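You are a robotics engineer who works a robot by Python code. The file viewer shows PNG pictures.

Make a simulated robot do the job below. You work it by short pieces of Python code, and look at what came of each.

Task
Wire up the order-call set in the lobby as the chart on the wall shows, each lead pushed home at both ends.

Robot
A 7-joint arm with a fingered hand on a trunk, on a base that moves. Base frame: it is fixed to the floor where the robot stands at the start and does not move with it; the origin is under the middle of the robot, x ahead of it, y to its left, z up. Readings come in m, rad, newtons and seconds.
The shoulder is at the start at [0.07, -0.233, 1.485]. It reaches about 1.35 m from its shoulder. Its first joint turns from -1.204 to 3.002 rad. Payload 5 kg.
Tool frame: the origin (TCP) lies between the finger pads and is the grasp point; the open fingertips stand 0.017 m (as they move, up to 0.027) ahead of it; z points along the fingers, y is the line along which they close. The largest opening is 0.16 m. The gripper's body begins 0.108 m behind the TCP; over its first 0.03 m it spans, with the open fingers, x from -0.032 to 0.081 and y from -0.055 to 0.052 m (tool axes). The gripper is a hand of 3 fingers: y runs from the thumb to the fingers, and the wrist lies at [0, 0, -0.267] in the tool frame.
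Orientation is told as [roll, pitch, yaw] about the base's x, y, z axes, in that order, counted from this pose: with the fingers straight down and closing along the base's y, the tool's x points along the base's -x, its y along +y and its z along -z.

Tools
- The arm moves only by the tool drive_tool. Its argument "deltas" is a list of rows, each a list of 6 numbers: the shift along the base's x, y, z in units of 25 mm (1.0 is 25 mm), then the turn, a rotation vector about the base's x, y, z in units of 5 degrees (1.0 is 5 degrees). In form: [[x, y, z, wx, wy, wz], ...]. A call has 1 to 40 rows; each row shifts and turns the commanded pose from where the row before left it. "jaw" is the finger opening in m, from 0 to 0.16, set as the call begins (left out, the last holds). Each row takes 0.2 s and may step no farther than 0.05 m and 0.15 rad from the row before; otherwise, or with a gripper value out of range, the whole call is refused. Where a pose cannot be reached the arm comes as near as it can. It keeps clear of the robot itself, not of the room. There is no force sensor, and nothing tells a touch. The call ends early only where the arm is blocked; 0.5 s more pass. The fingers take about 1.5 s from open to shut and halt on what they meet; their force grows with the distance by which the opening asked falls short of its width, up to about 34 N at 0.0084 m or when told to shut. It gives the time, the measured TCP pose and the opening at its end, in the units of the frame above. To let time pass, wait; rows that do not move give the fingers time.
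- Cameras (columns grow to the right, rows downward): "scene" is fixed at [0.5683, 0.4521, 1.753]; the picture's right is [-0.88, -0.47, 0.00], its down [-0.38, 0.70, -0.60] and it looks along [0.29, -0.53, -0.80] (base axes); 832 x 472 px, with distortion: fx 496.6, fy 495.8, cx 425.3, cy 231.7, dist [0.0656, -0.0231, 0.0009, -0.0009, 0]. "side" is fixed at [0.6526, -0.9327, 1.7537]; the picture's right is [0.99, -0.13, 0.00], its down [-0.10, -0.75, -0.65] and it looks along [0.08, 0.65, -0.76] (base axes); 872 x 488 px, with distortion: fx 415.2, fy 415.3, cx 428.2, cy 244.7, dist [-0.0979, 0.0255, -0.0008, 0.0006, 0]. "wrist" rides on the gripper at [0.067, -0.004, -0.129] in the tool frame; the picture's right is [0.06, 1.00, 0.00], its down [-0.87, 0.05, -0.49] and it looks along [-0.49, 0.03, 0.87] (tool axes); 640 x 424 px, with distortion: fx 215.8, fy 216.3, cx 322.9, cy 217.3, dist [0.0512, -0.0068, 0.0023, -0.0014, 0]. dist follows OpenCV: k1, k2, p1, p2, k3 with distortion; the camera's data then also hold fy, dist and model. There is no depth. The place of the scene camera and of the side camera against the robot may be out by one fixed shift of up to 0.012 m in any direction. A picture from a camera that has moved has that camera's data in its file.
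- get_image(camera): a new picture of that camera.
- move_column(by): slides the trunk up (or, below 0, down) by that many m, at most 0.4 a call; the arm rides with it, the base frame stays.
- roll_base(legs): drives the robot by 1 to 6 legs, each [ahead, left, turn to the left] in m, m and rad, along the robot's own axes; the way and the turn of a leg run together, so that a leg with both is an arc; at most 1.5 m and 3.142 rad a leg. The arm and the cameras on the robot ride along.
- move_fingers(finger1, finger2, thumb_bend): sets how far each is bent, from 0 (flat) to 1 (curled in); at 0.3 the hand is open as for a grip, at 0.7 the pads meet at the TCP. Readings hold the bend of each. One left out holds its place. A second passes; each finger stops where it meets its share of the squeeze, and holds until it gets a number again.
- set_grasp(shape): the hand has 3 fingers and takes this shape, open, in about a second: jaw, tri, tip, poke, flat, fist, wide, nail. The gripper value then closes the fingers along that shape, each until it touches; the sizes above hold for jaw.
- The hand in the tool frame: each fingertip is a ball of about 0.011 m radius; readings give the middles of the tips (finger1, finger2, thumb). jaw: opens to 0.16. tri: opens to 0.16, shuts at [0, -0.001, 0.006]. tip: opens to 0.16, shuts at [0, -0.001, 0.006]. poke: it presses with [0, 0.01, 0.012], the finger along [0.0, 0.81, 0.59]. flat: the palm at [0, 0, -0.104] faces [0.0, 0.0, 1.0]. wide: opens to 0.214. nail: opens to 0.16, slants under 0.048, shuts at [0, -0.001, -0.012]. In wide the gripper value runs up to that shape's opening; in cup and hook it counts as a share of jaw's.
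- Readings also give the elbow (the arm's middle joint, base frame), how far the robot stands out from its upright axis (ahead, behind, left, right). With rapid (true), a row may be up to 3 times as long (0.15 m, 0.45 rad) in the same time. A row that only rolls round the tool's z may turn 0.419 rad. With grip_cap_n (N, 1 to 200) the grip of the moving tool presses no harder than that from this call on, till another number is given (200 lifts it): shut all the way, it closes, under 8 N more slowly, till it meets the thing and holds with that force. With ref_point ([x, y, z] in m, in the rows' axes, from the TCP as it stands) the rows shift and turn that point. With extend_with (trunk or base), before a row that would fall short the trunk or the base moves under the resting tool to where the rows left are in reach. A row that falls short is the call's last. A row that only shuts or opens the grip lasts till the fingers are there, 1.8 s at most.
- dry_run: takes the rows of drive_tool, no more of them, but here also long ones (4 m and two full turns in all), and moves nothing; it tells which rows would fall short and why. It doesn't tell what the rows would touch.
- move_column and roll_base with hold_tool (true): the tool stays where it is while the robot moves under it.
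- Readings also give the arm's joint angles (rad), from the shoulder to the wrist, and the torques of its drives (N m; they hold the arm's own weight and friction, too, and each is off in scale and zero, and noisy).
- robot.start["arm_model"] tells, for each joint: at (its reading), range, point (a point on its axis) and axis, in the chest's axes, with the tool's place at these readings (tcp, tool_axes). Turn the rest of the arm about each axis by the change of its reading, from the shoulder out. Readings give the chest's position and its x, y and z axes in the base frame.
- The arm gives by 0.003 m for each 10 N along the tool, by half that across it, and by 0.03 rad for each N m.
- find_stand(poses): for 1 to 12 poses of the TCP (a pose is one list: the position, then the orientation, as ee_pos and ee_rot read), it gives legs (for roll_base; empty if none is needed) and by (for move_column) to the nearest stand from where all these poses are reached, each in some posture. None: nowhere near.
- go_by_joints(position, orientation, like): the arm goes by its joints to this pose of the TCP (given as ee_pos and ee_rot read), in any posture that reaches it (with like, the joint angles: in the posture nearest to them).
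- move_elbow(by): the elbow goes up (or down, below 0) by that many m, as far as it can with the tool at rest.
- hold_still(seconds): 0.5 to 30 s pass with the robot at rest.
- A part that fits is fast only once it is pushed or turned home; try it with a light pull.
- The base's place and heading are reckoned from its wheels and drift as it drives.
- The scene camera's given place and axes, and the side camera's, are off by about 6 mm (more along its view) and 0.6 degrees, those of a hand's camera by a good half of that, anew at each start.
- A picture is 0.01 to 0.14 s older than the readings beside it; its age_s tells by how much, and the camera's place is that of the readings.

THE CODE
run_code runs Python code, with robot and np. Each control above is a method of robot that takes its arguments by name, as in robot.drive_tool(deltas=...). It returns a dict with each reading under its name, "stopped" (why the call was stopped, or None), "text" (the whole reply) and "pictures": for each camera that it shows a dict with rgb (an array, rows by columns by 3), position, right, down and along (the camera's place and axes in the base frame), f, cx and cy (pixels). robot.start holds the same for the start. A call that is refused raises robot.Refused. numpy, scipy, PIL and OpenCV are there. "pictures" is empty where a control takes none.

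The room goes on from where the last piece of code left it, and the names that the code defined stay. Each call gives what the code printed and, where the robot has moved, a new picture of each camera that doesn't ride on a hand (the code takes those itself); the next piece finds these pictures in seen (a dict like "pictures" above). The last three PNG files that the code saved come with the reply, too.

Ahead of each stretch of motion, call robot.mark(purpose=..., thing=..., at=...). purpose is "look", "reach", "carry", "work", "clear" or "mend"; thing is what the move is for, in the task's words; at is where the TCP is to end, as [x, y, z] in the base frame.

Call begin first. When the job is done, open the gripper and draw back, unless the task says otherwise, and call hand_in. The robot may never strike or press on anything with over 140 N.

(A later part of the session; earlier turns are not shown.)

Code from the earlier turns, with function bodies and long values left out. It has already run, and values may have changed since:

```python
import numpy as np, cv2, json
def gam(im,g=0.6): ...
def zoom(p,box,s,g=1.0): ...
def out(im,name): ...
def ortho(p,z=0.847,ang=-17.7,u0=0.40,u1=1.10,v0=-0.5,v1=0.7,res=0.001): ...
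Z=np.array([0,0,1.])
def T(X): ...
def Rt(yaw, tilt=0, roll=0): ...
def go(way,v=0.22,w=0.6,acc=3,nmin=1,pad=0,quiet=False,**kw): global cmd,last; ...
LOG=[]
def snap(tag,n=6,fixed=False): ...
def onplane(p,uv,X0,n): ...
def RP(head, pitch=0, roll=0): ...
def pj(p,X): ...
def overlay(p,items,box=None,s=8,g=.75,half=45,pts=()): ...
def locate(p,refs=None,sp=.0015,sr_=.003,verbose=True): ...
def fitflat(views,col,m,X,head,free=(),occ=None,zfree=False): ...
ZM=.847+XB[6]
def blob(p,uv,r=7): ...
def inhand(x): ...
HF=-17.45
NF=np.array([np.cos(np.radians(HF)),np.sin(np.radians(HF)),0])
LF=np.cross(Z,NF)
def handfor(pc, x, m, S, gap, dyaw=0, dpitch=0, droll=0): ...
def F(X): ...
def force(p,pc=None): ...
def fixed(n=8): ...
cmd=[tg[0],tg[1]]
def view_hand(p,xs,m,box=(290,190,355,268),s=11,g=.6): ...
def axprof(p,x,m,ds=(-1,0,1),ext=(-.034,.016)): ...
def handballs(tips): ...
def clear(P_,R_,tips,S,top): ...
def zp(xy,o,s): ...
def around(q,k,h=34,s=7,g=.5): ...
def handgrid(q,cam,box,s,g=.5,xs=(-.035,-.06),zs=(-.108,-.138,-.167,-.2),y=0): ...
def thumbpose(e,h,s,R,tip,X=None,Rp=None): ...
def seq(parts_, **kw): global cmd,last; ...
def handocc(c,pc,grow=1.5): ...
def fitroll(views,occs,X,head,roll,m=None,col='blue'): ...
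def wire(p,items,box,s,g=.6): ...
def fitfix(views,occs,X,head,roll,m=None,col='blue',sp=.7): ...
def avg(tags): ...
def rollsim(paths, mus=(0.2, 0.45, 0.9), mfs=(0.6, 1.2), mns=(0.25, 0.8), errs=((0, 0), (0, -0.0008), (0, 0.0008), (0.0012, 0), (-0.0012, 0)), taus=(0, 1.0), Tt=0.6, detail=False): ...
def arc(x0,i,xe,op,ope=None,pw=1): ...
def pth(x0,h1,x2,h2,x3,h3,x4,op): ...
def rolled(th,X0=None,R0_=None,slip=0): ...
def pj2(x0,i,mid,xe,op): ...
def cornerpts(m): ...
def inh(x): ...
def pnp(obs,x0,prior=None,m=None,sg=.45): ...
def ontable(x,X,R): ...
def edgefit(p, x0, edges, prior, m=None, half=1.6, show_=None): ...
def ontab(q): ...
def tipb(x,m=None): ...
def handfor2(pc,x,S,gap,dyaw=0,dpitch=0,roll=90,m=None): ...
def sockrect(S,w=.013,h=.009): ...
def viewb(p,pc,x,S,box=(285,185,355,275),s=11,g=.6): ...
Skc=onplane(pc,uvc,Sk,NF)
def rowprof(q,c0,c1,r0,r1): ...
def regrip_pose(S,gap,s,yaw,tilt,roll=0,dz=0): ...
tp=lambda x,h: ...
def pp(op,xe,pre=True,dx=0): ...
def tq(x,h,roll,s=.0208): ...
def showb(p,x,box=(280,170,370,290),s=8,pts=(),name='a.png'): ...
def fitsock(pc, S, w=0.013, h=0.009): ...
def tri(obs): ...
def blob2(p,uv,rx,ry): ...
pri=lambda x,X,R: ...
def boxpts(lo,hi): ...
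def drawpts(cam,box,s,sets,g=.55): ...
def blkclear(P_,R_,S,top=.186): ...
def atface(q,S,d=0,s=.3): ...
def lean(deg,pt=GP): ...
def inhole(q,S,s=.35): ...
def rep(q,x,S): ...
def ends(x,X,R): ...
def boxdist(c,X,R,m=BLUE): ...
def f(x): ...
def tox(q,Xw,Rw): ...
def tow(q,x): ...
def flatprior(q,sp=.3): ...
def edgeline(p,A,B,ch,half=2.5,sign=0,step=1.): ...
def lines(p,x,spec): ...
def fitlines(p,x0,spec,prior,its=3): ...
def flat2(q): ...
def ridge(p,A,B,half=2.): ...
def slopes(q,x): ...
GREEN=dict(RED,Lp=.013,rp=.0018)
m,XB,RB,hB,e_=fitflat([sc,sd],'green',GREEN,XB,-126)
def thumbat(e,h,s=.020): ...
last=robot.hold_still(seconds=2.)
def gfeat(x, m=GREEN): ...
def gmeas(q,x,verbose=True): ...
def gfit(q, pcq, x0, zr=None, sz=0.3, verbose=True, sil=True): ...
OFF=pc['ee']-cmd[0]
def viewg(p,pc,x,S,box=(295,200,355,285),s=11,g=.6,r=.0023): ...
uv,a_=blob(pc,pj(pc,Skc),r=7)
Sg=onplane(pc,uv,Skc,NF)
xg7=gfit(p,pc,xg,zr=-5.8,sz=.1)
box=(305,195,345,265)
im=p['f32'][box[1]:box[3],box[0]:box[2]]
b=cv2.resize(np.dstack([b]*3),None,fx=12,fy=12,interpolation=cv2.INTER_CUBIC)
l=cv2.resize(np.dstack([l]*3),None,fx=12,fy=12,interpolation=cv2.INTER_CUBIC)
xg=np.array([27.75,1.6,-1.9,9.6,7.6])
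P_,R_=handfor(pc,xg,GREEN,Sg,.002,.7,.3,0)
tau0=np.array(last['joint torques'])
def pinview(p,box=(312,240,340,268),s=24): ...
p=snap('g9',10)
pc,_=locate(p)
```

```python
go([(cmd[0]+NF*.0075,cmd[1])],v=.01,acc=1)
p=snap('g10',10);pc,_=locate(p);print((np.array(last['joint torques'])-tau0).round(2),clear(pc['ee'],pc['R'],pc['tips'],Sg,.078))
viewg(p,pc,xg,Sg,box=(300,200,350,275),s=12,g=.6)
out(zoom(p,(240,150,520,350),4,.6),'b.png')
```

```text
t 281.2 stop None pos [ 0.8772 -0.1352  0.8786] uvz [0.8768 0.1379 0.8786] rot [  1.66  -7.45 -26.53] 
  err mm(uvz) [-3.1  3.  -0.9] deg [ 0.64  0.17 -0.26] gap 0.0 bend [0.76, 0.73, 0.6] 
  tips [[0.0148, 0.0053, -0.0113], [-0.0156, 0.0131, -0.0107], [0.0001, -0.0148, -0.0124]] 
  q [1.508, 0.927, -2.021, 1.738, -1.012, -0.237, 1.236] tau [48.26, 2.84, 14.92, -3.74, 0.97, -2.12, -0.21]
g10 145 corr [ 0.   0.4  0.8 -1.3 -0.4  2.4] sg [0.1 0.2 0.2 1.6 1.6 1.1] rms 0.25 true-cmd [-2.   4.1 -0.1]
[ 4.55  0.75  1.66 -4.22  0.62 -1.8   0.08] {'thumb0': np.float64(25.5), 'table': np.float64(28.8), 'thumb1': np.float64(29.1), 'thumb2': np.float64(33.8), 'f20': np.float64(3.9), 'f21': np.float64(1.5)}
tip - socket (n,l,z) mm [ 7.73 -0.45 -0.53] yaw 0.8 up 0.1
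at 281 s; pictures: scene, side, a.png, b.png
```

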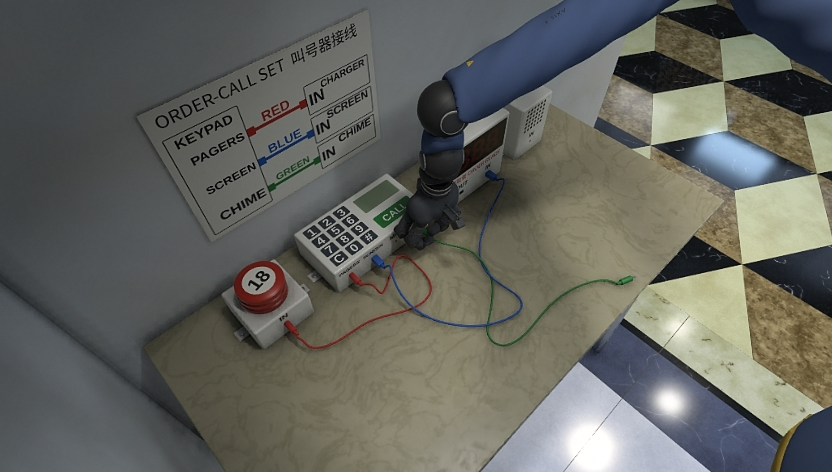

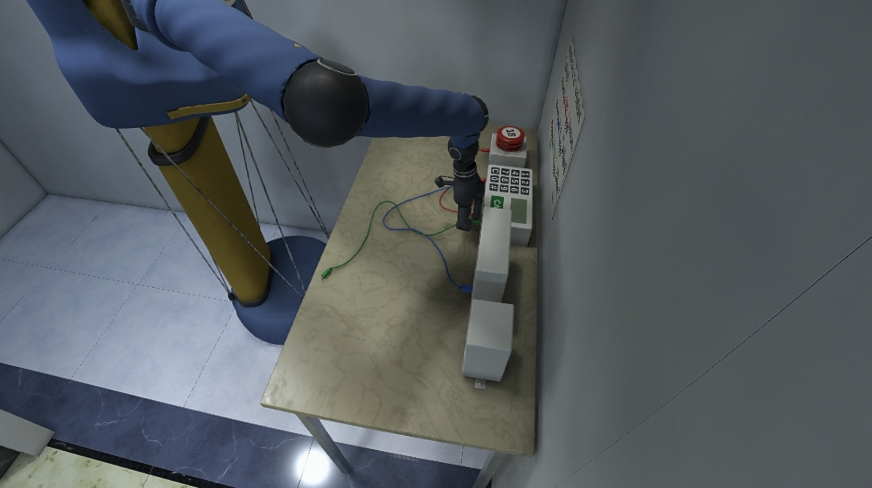

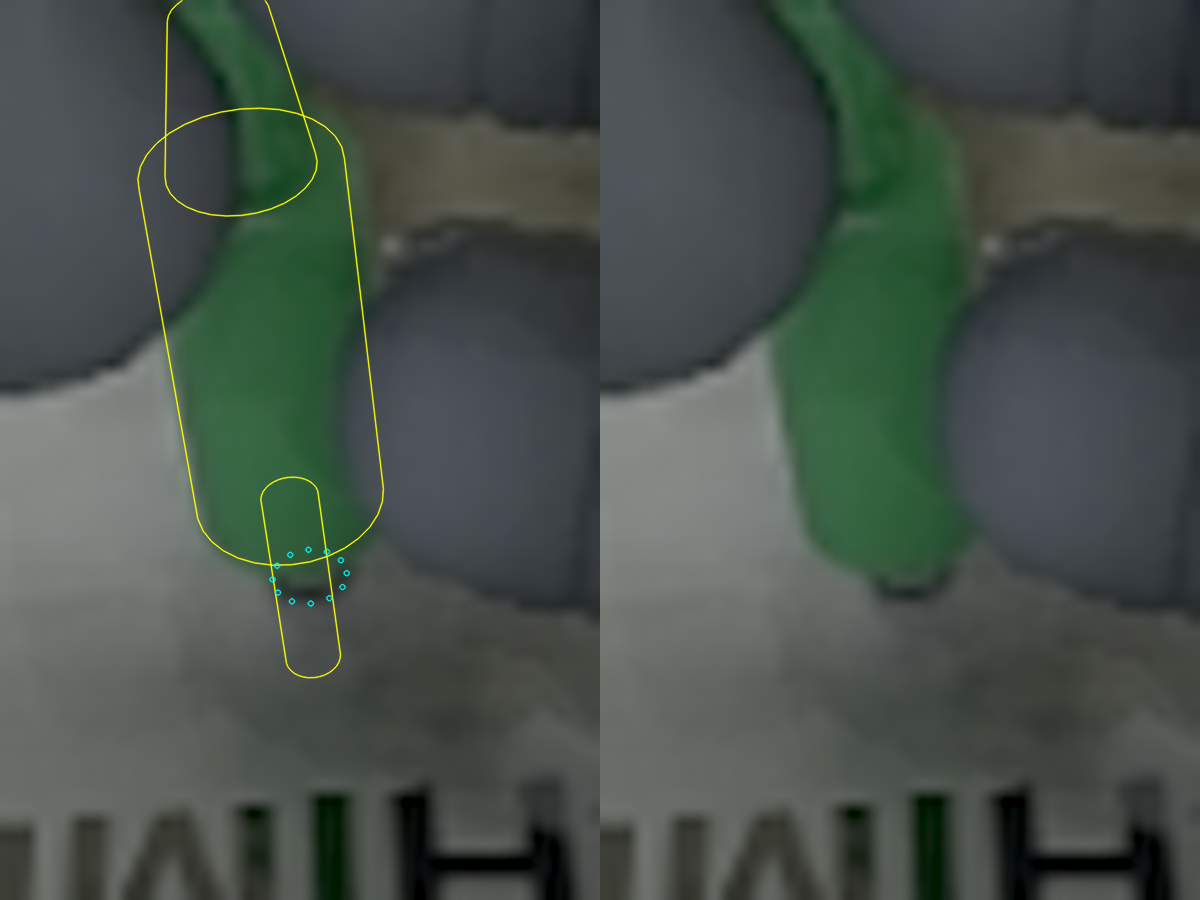

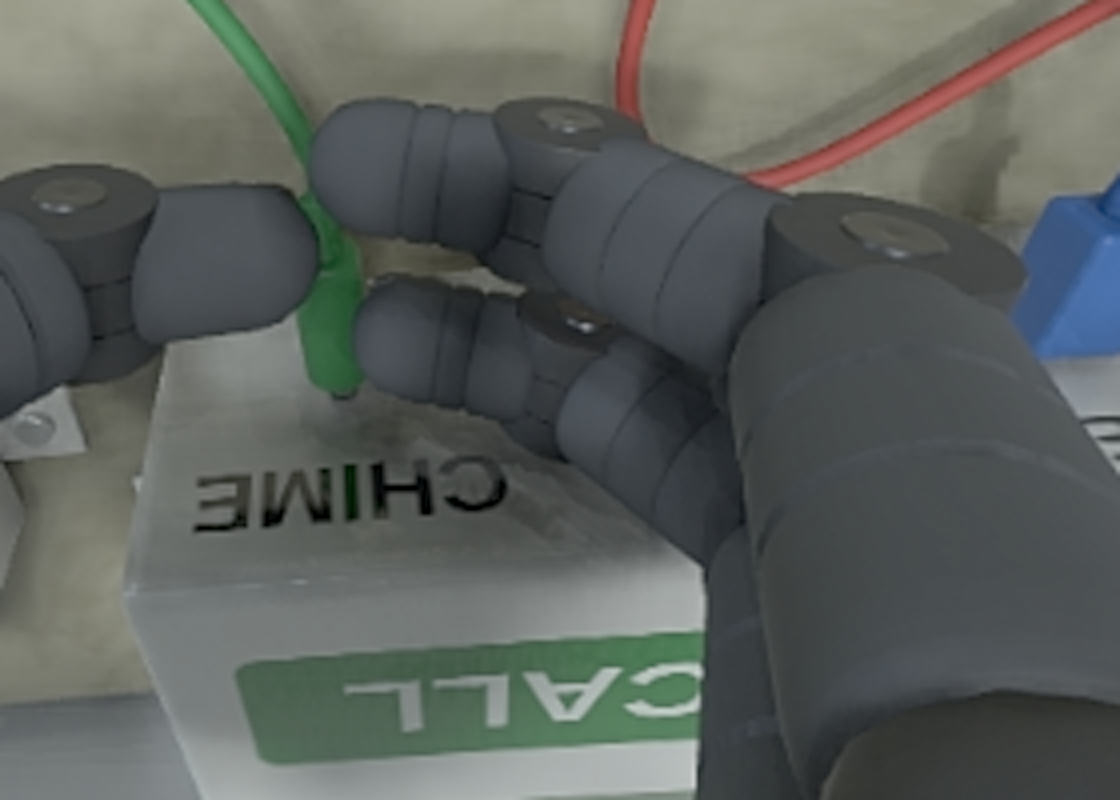

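```python
def seatpose(S,gap,yaw=10,tilt=7,s=.026,h=.0025,lat=0.):
    R_=Rt(HF+yaw,tilt,0);mid=np.array([-.0075,0,-.0125])
    c=S-NF*(gap+s-.0075+.0155*np.sin(np.radians(yaw)))+Z*(h+.0005)+LF*lat
    return c-R_@mid-OFF,R_
Xw=pc['ee']+pc['R']@inhand(xg)[0];gap=-(Xw-Sg)@NF;print(gap)
OFF=np.array([.0004,.0037,.0001])
Pn,Rn=seatpose(Sg,gap)
tp=np.array([[.015,.012,-.012],[-.015,.0152,-.0115],[0,-.016,-.0135]])
print([(1000*F(Pn+OFF+Rn@t-(Sg-NF*gap))).round(1) for t in tp],clear(Pn+OFF+NF*gap,Rn,tp,Sg,.078))
robot.mark(purpose='reach',thing='green lead, first plug: grip with the knuckle clear of the keypad',at=[float(a) for a in Pn])
go([(cmd[0]-NF*.002,cmd[1])],v=.01,acc=1,quiet=True)
seq([([tuple(cmd)],.01,1,1),([(Pn,Rn)],.02,2,0)],jaw=.02)
p=snap('g11',8);pc,_=locate(p)
def showg(p,pc,X,box=(280,180,360,280),s=8,name='a.png'):
    out(np.hstack([overlay(pc,[(GREEN,X,RP(HF))],box=box,s=s,g=.6),zoom(p,box,s,.6)]),name)
showg(p,pc,Sg-NF*gap)
```

```text
0.006270190688829679
[array([-45.2,   8. ,  -0.2]), array([-16.4,  16.3,   2.9]), array([-25.9, -17.1,   3.1])] {'thumb0': np.float64(9.5), 'table': np.float64(25.2), 'thumb1': np.float64(6.5), 'thumb2': np.float64(6.5), 'f20': np.float64(5.8), 'f21': np.float64(10.3)}
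t 283.9 stop None pos [ 0.8769 -0.1359  0.8762] uvz [0.8767 0.1371 0.8762] rot [ 0.34 -6.65 -7.68] 
  err mm(uvz) [-0.9  5.6  1.1] deg [ 0.38  0.31 -0.19] gap 0.0196 bend [0.71, 0.7, 0.55] 
  tips [[0.0148, 0.0196, -0.0118], [-0.0157, 0.0207, -0.012], [-0.0005, -0.0228, -0.0135]] 
  q [1.518, 0.93, -2.046, 1.726, -0.986, -0.202, 0.894] tau [44.56, 1.68, 13.52, 0.38, 0.36, -0.4, -0.2]
g11 188 corr [-0.7 -2.3 -0.8 -1.1 -2.4  1. ] sg [0.1 0.1 0.1 1.2 1.9 0.9] rms 0.23 true-cmd [0.2 3.3 0.3]
at 284 s; pictures: scene, side, a.png
```

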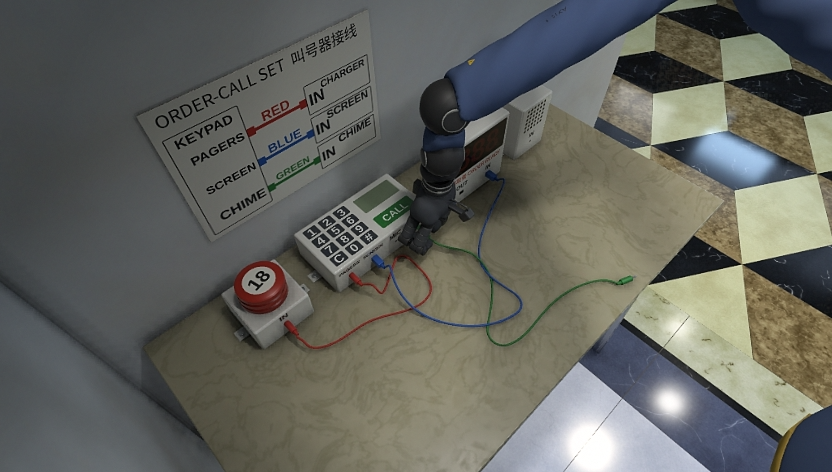

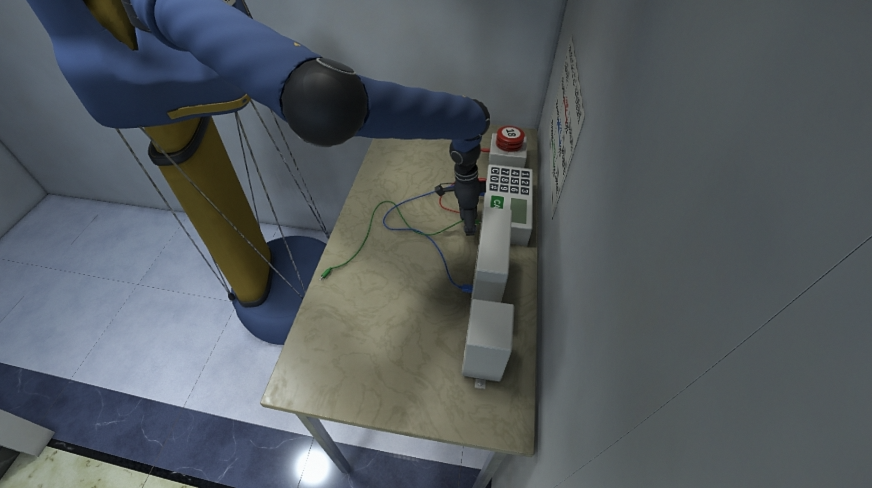

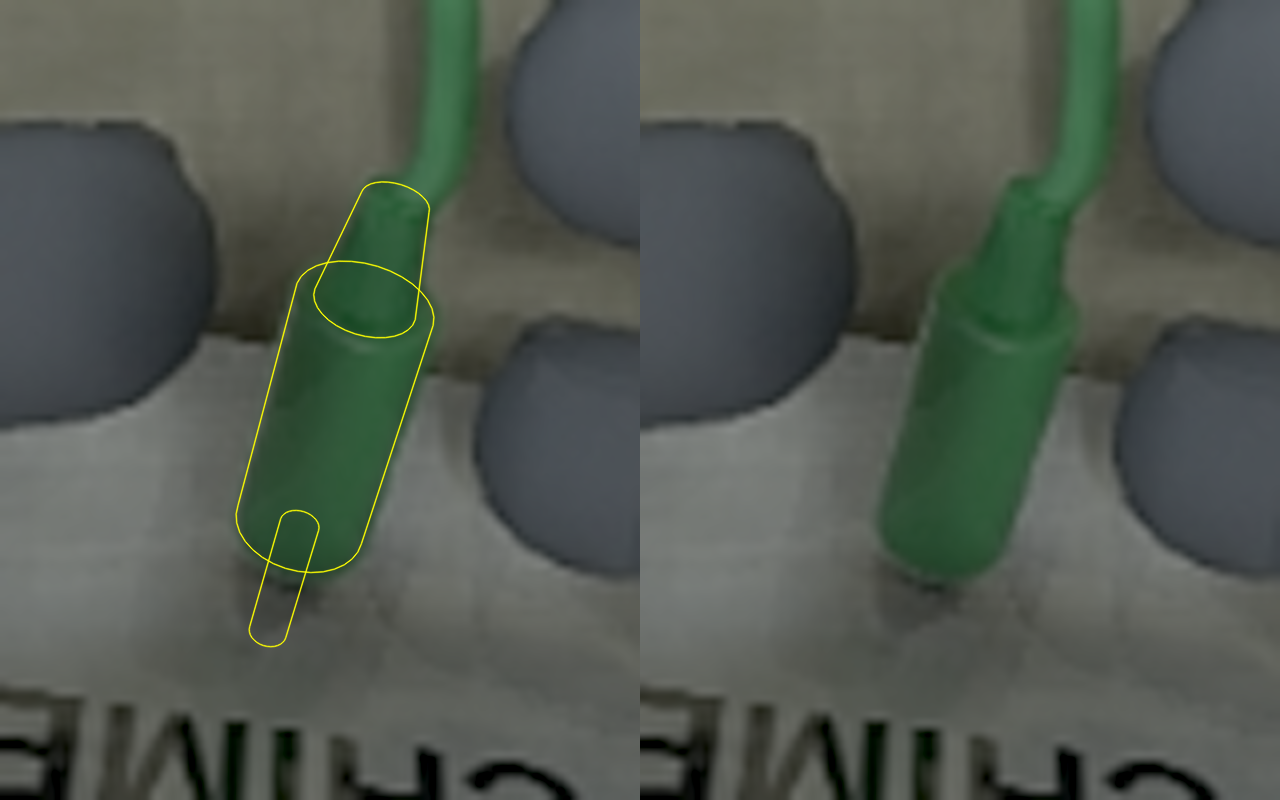

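```python
go([tuple(cmd)],acc=1,jaw=.002,grip_cap_n=24,pad=1,quiet=True)
q=snap('g12',6);pq,_=locate(q);tau0=np.array(last['joint torques']);print(last['fingertips'],(1000*T(q['ee']-cmd[0])).round(1))
robot.mark(purpose='work',thing='green lead, first plug: push home in keypad CHIME',at=[float(a) for a in cmd[0]+NF*.0065])
go([(cmd[0]+NF*.0115,cmd[1])],v=.011,acc=1)
p=snap('g13',8);pc,_=locate(p);print((np.array(last['joint torques'])-tau0).round(2),(1000*F(pc['ee']-pq['ee'])).round(2))
showg(q,pq,Sg-NF*gap,name='b.png');showg(p,pc,Sg)
```

```text
g12 184 corr [-0.6 -2.1 -0.8 -0.4 -0.2  1.2] sg [0.1 0.1 0.2 1.4 2.5 1. ] rms 0.2 true-cmd [0.5 3.8 0.6]
[[0.0151, 0.0086, -0.0107], [-0.0147, 0.012, -0.0131], [0.0003, -0.0172, -0.014]] [-0.8  5.9  1.3]
t 287.0 stop None pos [ 0.8824 -0.1395  0.874 ] uvz [0.883  0.1354 0.874 ] rot [ 0.34 -6.88 -7.73] 
  err mm(uvz) [-6.1  3.8 -1.1] deg [ 0.35  0.08 -0.24] gap 0.0023 bend [0.75, 0.74, 0.87] 
  tips [[0.0151, 0.0086, -0.0107], [-0.0149, 0.0117, -0.0126], [-0.0002, -0.0138, -0.0146]] 
  q [1.539, 0.92, -2.07, 1.712, -0.976, -0.183, 0.894] tau [52.06, 1.44, 16.53, -8.39, 2.37, -3.39, -0.31]
g13 169 corr [-0.1 -1.   1.6  0.1 -0.1  0.1] sg [0.1 0.2 0.2 1.7 2.8 1.1] rms 0.25 true-cmd [-4.7  4.5  0.6]
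[ 6.66 -0.71  3.04 -7.67  1.9  -2.8   0.02] [ 6.34 -0.84  0.  ]
at 287 s; pictures: scene, side, b.png, a.png
```

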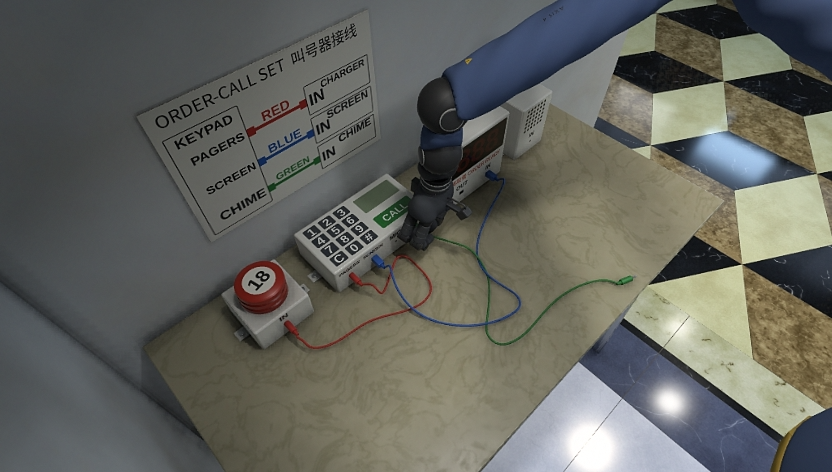

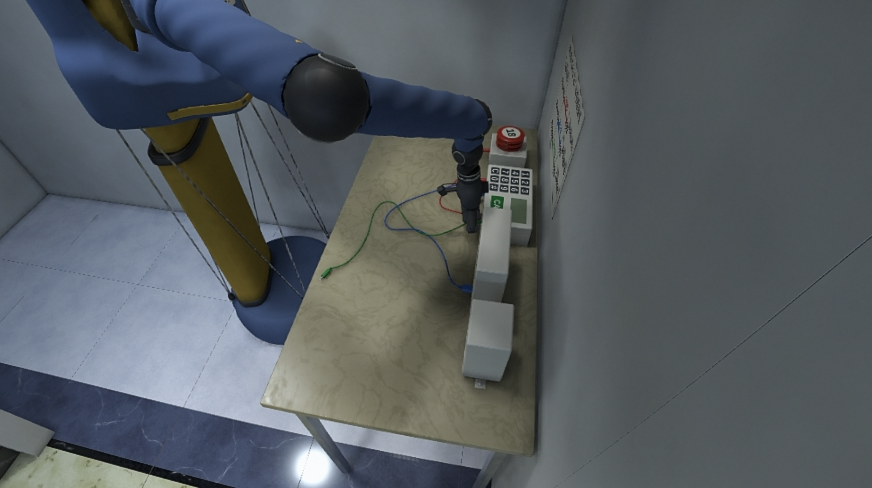

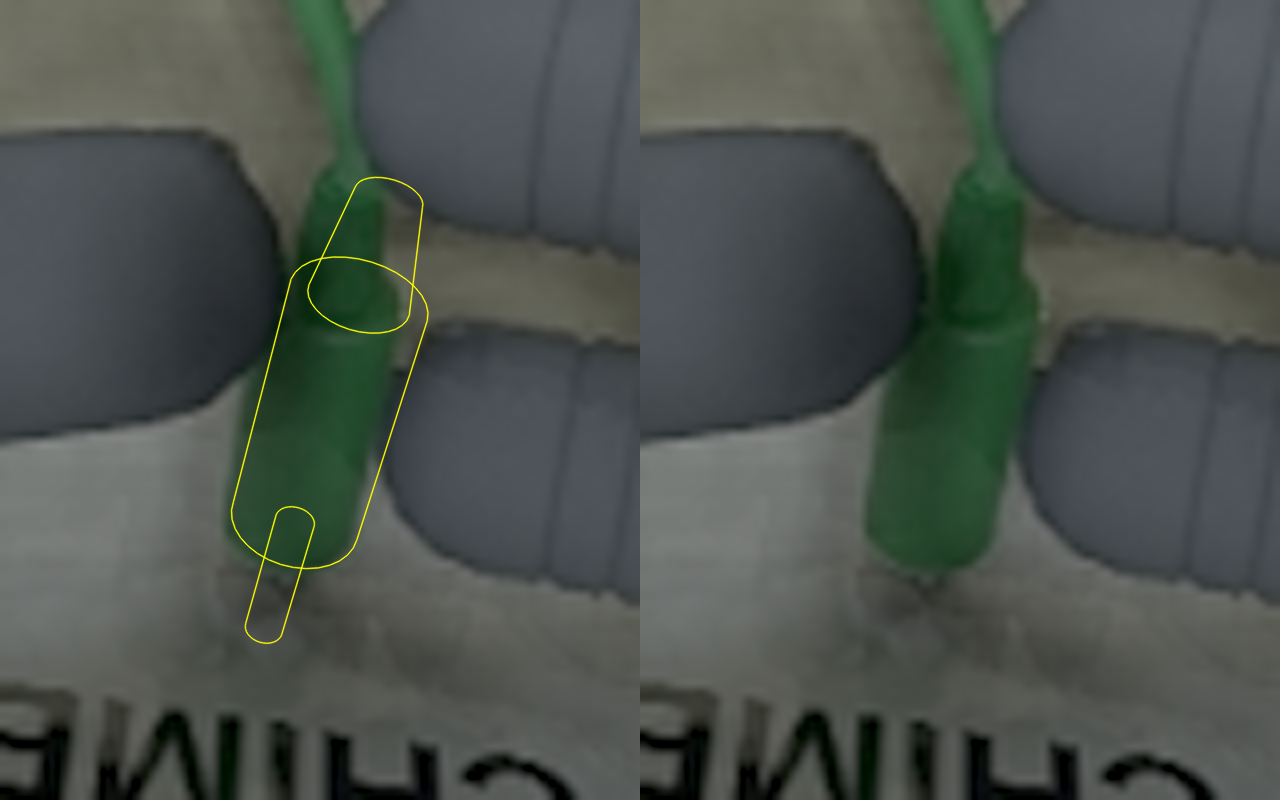

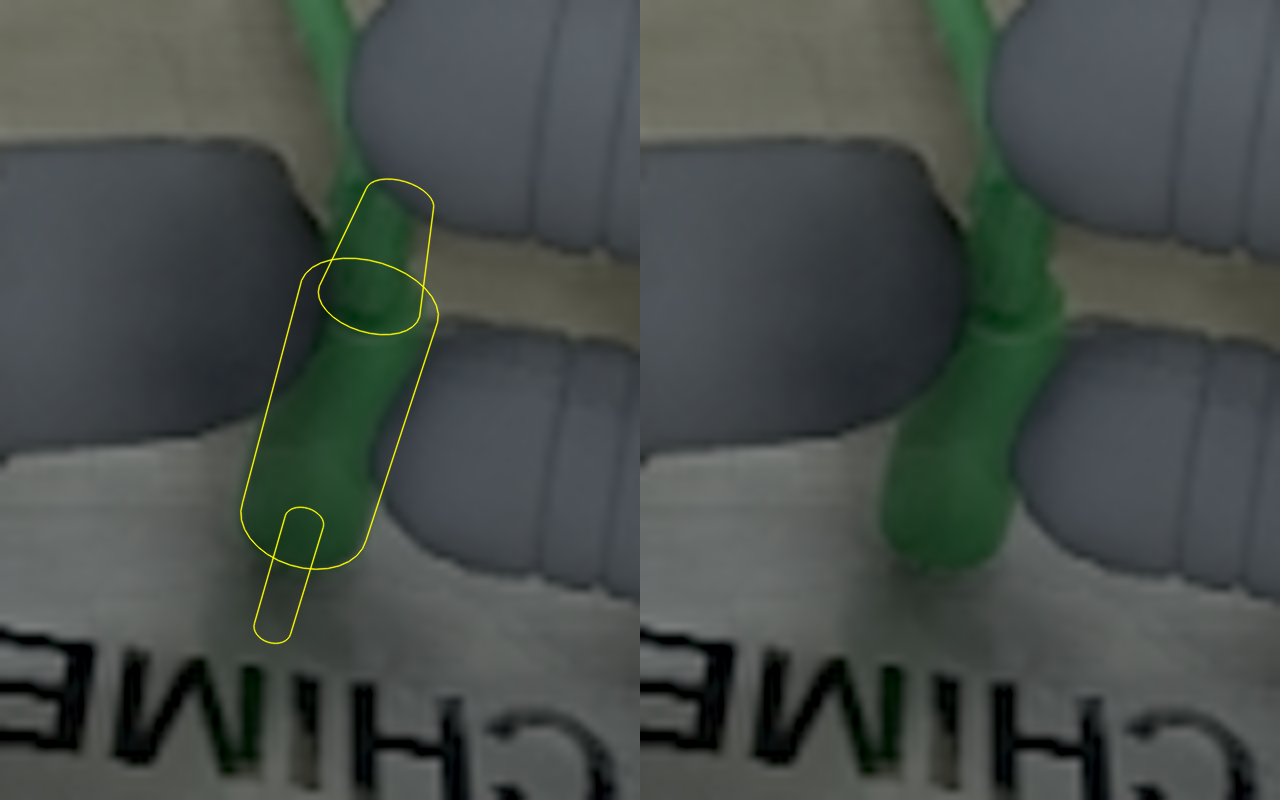

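```python
print(cmd[0],T(cmd[0]),OFF)
print(last.keys())
print(last['ee_pos'],last['ee_rot'])
print(tau0, pq)
```

```text
[ 0.887  -0.145   0.8751] [0.8891 0.1316 0.8751] [0.0004 0.0037 0.0001]
dict_keys(['stopped', 'text', 'clock', 'ee_pos', 'ee_rot', 'finger_gap', 'shape', 'bend', 'fingertips', 'joint angles', 'joint torques', 'elbow', "joints allow a turn about the tool's z of", 'trunk travel left (down, up)', 'robot x, y, heading', 'stands out', 'chest position', 'chest axes', 'pictures'])
[0.8824, -0.1395, 0.874] [0.006, -0.12, -0.135]
[45.4   2.15 13.49 -0.72  0.47 -0.59 -0.33] {'position': array([ 0.797 , -0.1321,  0.9968]), 'right': array([0.0788, 0.9969, 0.0012]), 'down': array([ 0.8014, -0.064 ,  0.5947]), 'along': array([ 0.5929, -0.0459, -0.8039]), 'f': 215.8, 'cx': 322.9, 'cy': 217.3, 'fy': 216.3, 'dist': array([ 0.0512, -0.0068,  0.0023, -0.0014,  0.    ]), 'model': 'radial', 'age_s': 0.055, 'rgb': array([[[ 79,  81,  69],
        [ 80,  81,  69],
        [ 81,  82,  70],
        ...,
        [116, 117,  98],
        [116, 116,  97],
        [116, 116,  98]],

       [[ 78,  80,  67],
        [ 79,  81,  68],
        [ 79,  81,  69],
        ...,
        [116, 117,  97],
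        [116, 116,  98],
        [116, 117,  98]],

       [[ 78,  80,  67],
        [ 78,  80,  68],
        [ 79,  81,  69],
        ...,
        [116, 117,  97],
        [116, 116,  97],
        [116, 117,  98]],

       ...,

       [[112, 119, 117],
        [112, 120, 118],
        [111, 119, 117],
        ...,
        [ 52,  26,  24],
        [ 57,  27,  26],
        [ 58,  27,  26]],

       [[110, 118, 116],
        [111, 118, 116],
        [110, 118, 116],
        ...,
        [ 58,  29,  28],
        [ 58,  27,  26],
        [ 58,  26,  24]],

       [[108, 116, 114],
        [108, 115, 113],
        [107, 114, 112],
        ...,
        [ 60,  30,  29],
        [ 60,  28,  27],
        [ 59,  28,  26]]], shape=(424, 640, 3), dtype=uint8), 'f32': array([[[ 79.1667,  80.8333,  68.5   ],
        [ 79.6667,  81.1667,  68.6667],
        [ 81.    ,  82.3333,  69.8333],
        ...,
        [115.8333, 116.8333,  98.    ],
        [115.8333, 116.    ,  97.3333],
        [115.6667, 116.3333,  97.8333]],

       [[ 78.    ,  79.8333,  67.3333],
        [ 79.    ,  80.6667,  68.3333],
        [ 79.1667,  81.    ,  68.5   ],
        ...,
        [115.8333, 116.5   ,  97.3333],
        [115.8333, 116.3333,  97.5   ],
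        [115.8333, 116.5   ,  98.    ]],

       [[ 78.    ,  80.1667,  67.3333],
        [ 77.8333,  80.    ,  67.5   ],
        [ 79.3333,  81.    ,  68.5   ],
        ...,
        [115.8333, 116.5   ,  97.    ],
        [115.6667, 116.3333,  97.    ],
        [116.    , 116.6667,  97.5   ]],

       ...,

       [[111.8333, 119.3333, 117.    ],
        [112.3333, 119.6667, 117.5   ],
        [111.1667, 118.5   , 116.6667],
        ...,
        [ 52.    ,  25.6667,  24.1667],
        [ 56.5   ,  26.8333,  25.5   ],
        [ 58.3333,  27.    ,  25.8333]],

       [[110.3333, 118.1667, 115.5   ],
        [110.8333, 118.3333, 116.    ],
        [110.3333, 117.5   , 115.8333],
        ...,
        [ 57.6667,  29.1667,  28.    ],
        [ 58.    ,  27.    ,  25.5   ],
        [ 58.3333,  26.1667,  24.3333]],

       [[107.8333, 115.5   , 113.6667],
        [107.8333, 115.1667, 113.    ],
        [107.1667, 114.3333, 112.    ],
        ...,
        [ 59.5   ,  29.8333,  29.    ],
        [ 59.5   ,  28.3333,  27.1667],
        [ 59.1667,  27.5   ,  25.8333]]], shape=(424, 640, 3), dtype=float32), 'cam': 'wrist', 'tag': 'g12', 'ee': array([ 0.8765, -0.1378,  0.8756]), 'R': array([[-0.984 ,  0.1347,  0.1167],
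       [ 0.1345,  0.9909, -0.0102],
       [-0.117 ,  0.0056, -0.9931]]), 'tips': array([[ 0.0151,  0.0086, -0.0107],
       [-0.0147,  0.012 , -0.0131],
       [ 0.0003, -0.0172, -0.014 ]]), 'q': array([ 1.518,  0.93 , -2.046,  1.726, -0.986, -0.202,  0.897]), 'cmd': [array([ 0.876 , -0.1415,  0.8751]), array([[-0.9842,  0.1297,  0.1208],
       [ 0.1287,  0.9916, -0.0158],
       [-0.1219,  0.    , -0.9925]])]}
at 287 s; pictures: none, as the robot has not moved
```

```python
p10=pc
robot.mark(purpose='work',thing='green lead, first plug: press home in keypad CHIME and check with a light pull',at=[float(a) for a in cmd[0]-NF*.005])
go([(cmd[0]+NF*.0022,cmd[1])],v=.008,acc=1,pad=1,quiet=True)
q=snap('g14',6);pq,_=locate(q);print('push',(np.array(last['joint torques'])-tau0).round(2),(1000*F(pq['ee']-p10['ee'])).round(2))
showg(q,pq,Sg,name='b.png')
go([(cmd[0]-NF*.0086,cmd[1])],v=.012,acc=1,pad=1,quiet=True)
p=snap('g15',6);pc,_=locate(p);print('pull',(np.array(last['joint torques'])-tau0).round(2),(1000*F(pc['ee']-p10['ee'])).round(2))
showg(p,pc,Sg)
```

```text
g14 165 corr [-0.1 -0.9  1.6  0.  -0.2 -0.9] sg [0.1 0.2 0.2 1.7 2.8 1.1] rms 0.25 true-cmd [-6.5  4.8  0.3]
push [  9.81   1.77   4.12 -12.06   2.36  -4.52   0.09] [ 0.41 -0.22 -0.27]
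g15 163 corr [ 0.3 -0.  -1.  -2.3 -0.7  1.3] sg [0.1 0.2 0.2 2.  3.1 1.1] rms 0.21 true-cmd [0.7 2.8 0.7]
pull [-0.84 -0.75 -0.81  1.62 -0.74  0.53  0.09] [-0.7   0.04  0.16]
at 289 s; pictures: scene, side, b.png, a.png
```

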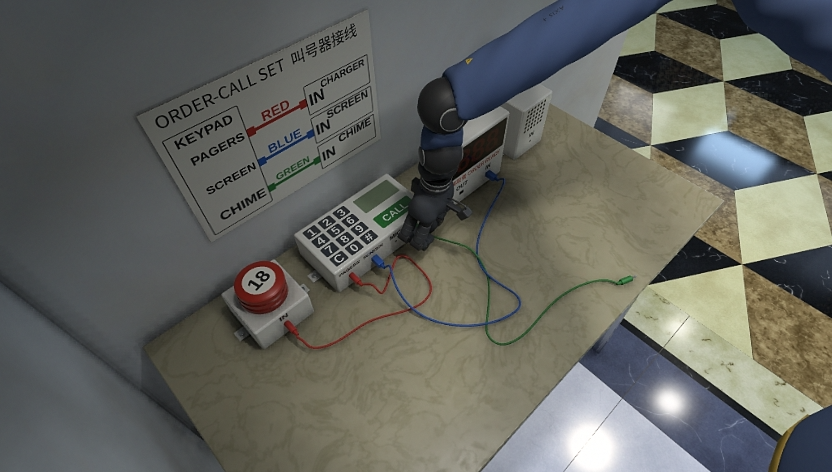

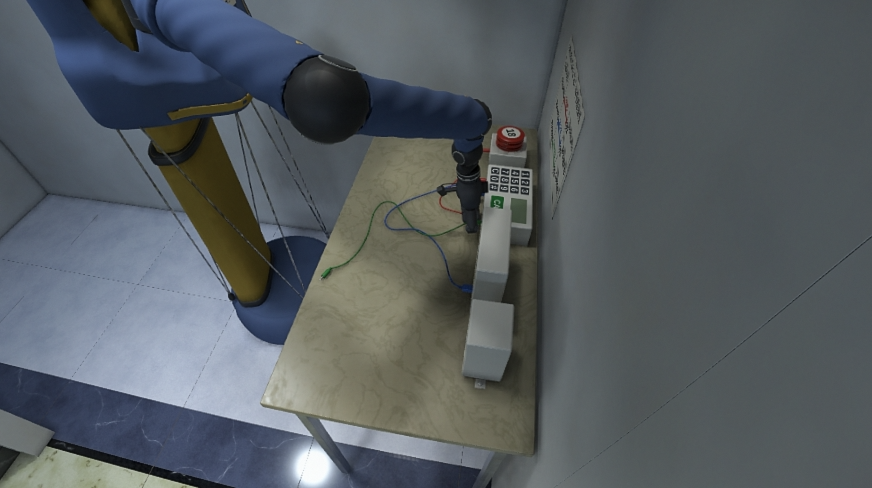

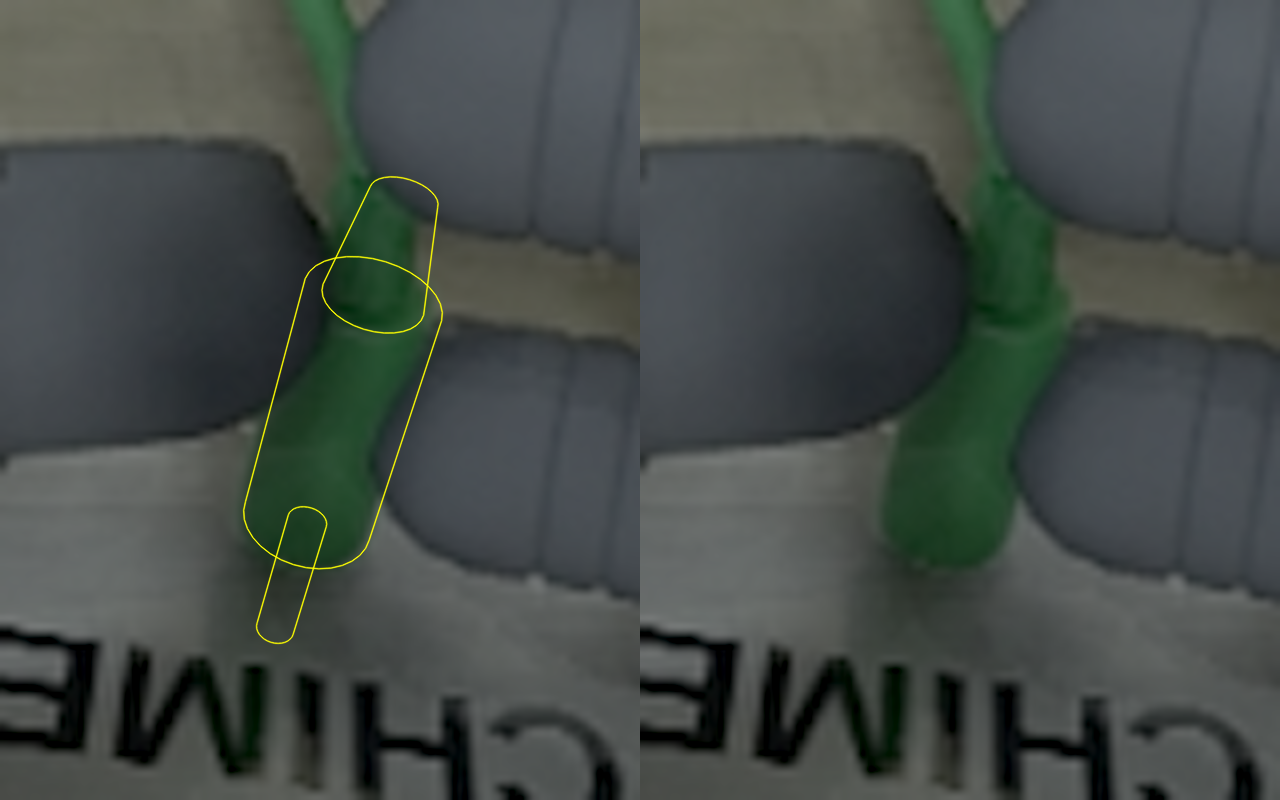

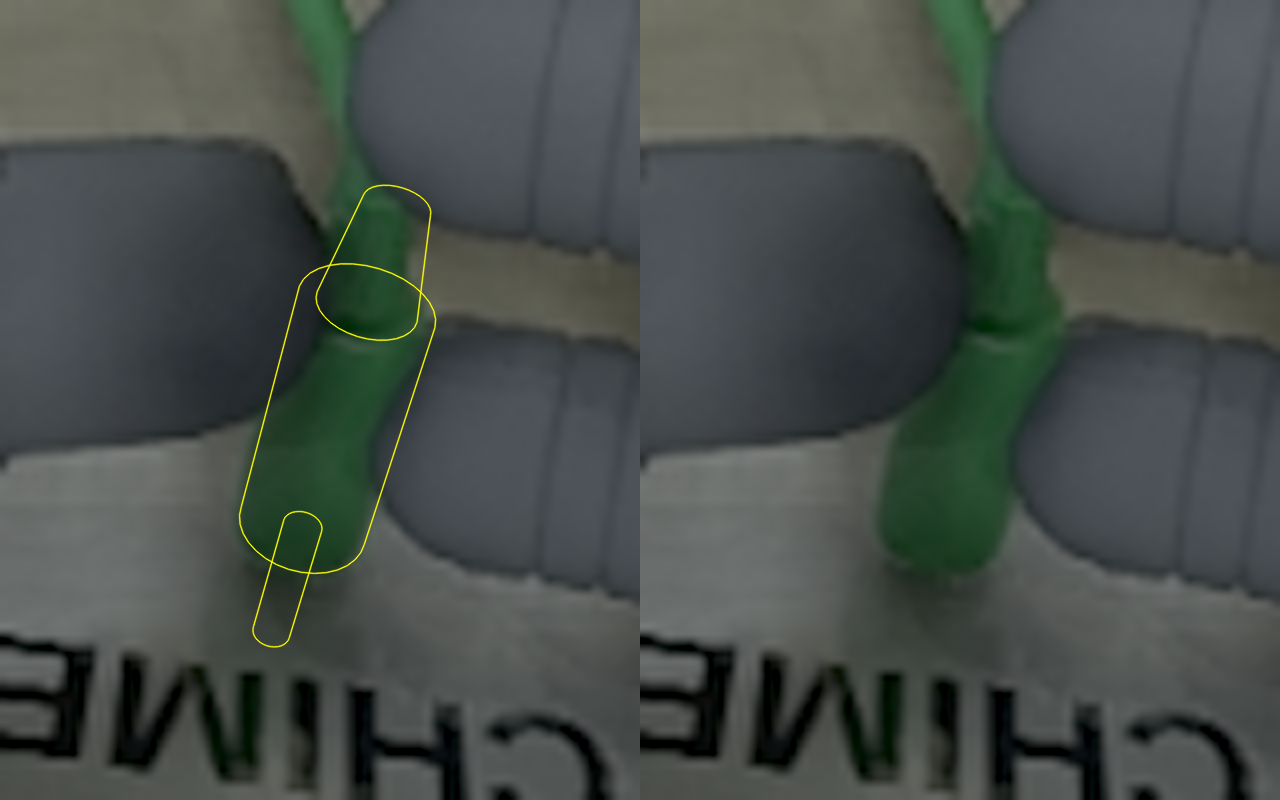

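```python
sc,sd=fixed(12)
oc=ortho(sc,z=ZM+.004,u0=.44,u1=.94,v0=-.36,v1=.36,res=.0007)
im=gam(oc,.7)
for u in np.arange(.45,.94,.05): cv2.line(im,(0,int((.94-u)/.0007)),(8,int((.94-u)/.0007)),(255,255,0));cv2.putText(im,'%.2f'%u,(10,int((.94-u)/.0007)+4),0,.4,(255,255,0))
for v in np.arange(-.35,.36,.05): cv2.putText(im,'|%.2f'%v,(int((.36-v)/.0007)-2,12),0,.4,(255,255,0))
out(im,'a.png')
m,XB,RB,hB,e_=fitflat([sc,sd],'green',GREEN,XB,hB);print(T(XB),hB,e_)
out(np.hstack([overlay(sc,[(GREEN,XB,RB)],half=22,s=14,g=.6),overlay(sd,[(GREEN,XB,RB)],half=22,s=14,g=.6)]),'b.png')
```

```text
[ 0.5133 -0.1095  0.8551] -127.55817467403112 0.7373709690608465
at 289 s; pictures: a.png, b.png
```

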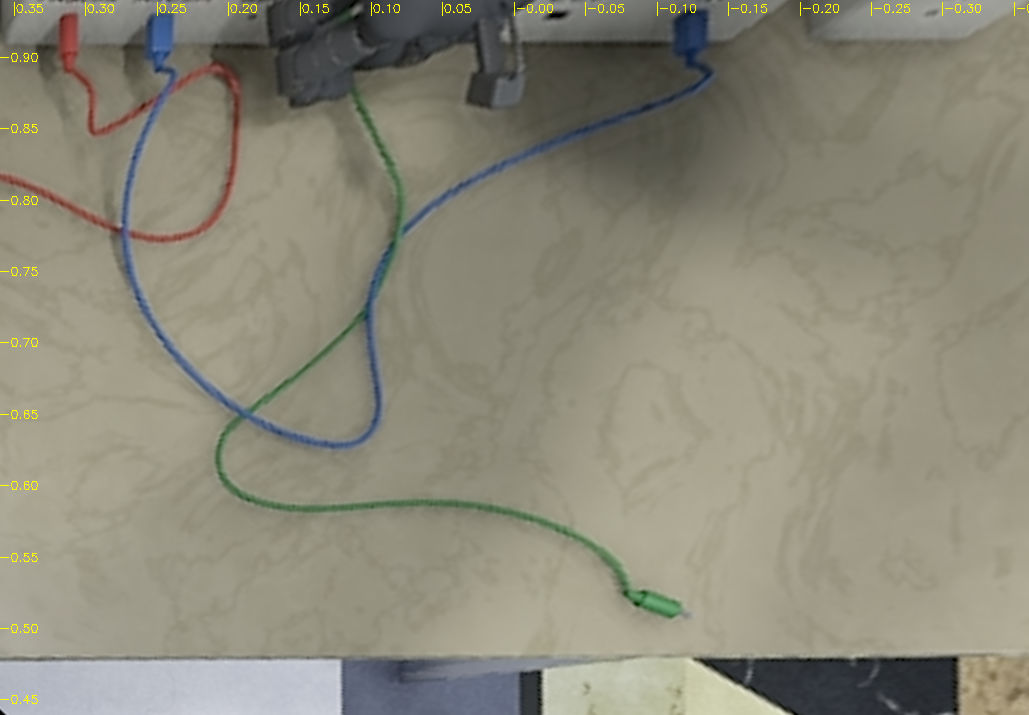

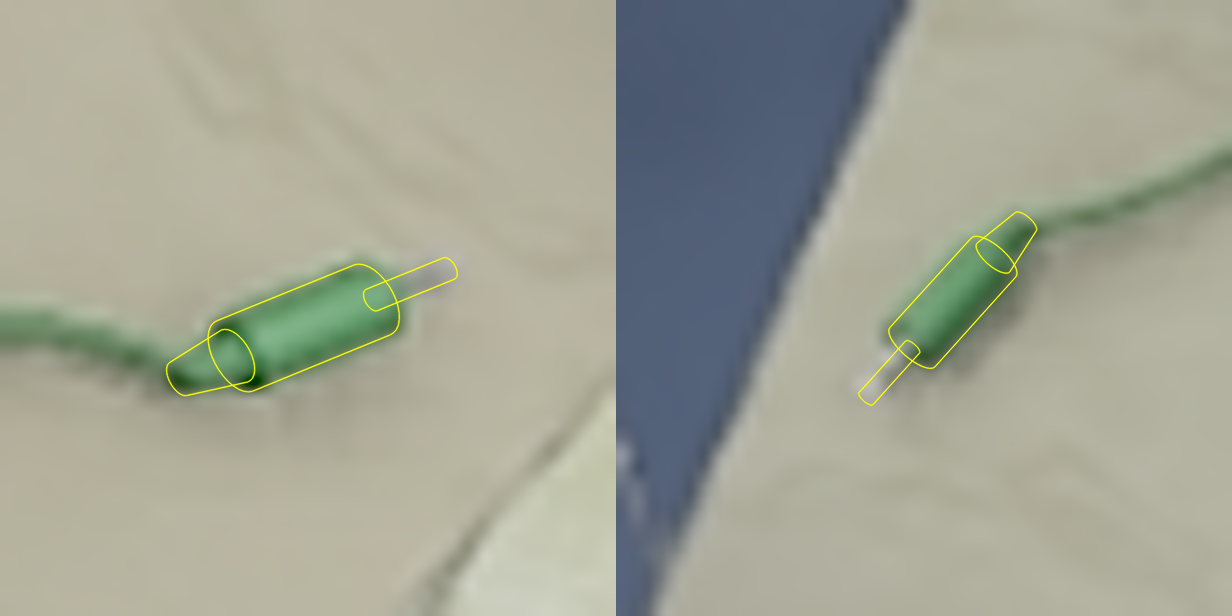

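```python
Ph=cmd[0]+Z*.045-NF*.012
robot.mark(purpose='clear',thing='green lead, first plug',at=[float(a) for a in Ph])
seq([([(cmd[0]+NF*.0008,cmd[1])],.01,1,2),([(cmd[0]+Z*.025-NF*.002,cmd[1]),(Ph,cmd[1])],.08,2,0)],jaw=.03)
p=snap('g16',8);pc,_=locate(p)
showg(p,pc,Sg,box=(285,150,365,240),s=8)
out(zoom(p,(0,0,640,424),2,.7),'b.png')
byt={q['tag']:q for q in LOG}
out(np.hstack([zoom(byt[t],(270,150,380,290),4,.6) for t in('g2','g3','g4')]),'c.png')
```

```text
t 291.5 stop None pos [ 0.869  -0.1368  0.9207] uvz [0.8695 0.1339 0.9207] rot [ 0.34 -6.82 -7.79] 
  err mm(uvz) [-1.2  2.4  0.6] deg [ 0.36  0.13 -0.3 ] gap 0.0304 bend [0.68, 0.67, 0.53] 
  tips [[0.0156, 0.0249, -0.0125], [-0.0145, 0.0253, -0.0115], [0.0008, -0.0265, -0.0128]] 
  q [1.588, 0.962, -2.037, 1.794, -1.051, -0.185, 0.934] tau [43.88, -0.77, 13.51, -0.08, 0.25, -0.31, -0.25]
g16 263 corr [ 0.3 -0.2  0.2  0.7 -1.7  0.4] sg [0.1 0.1 0.1 0.8 1.5 0.6] rms 0.23 true-cmd [-0.1  2.5  0.8]
at 292 s; pictures: scene, side, a.png, b.png, c.png
```

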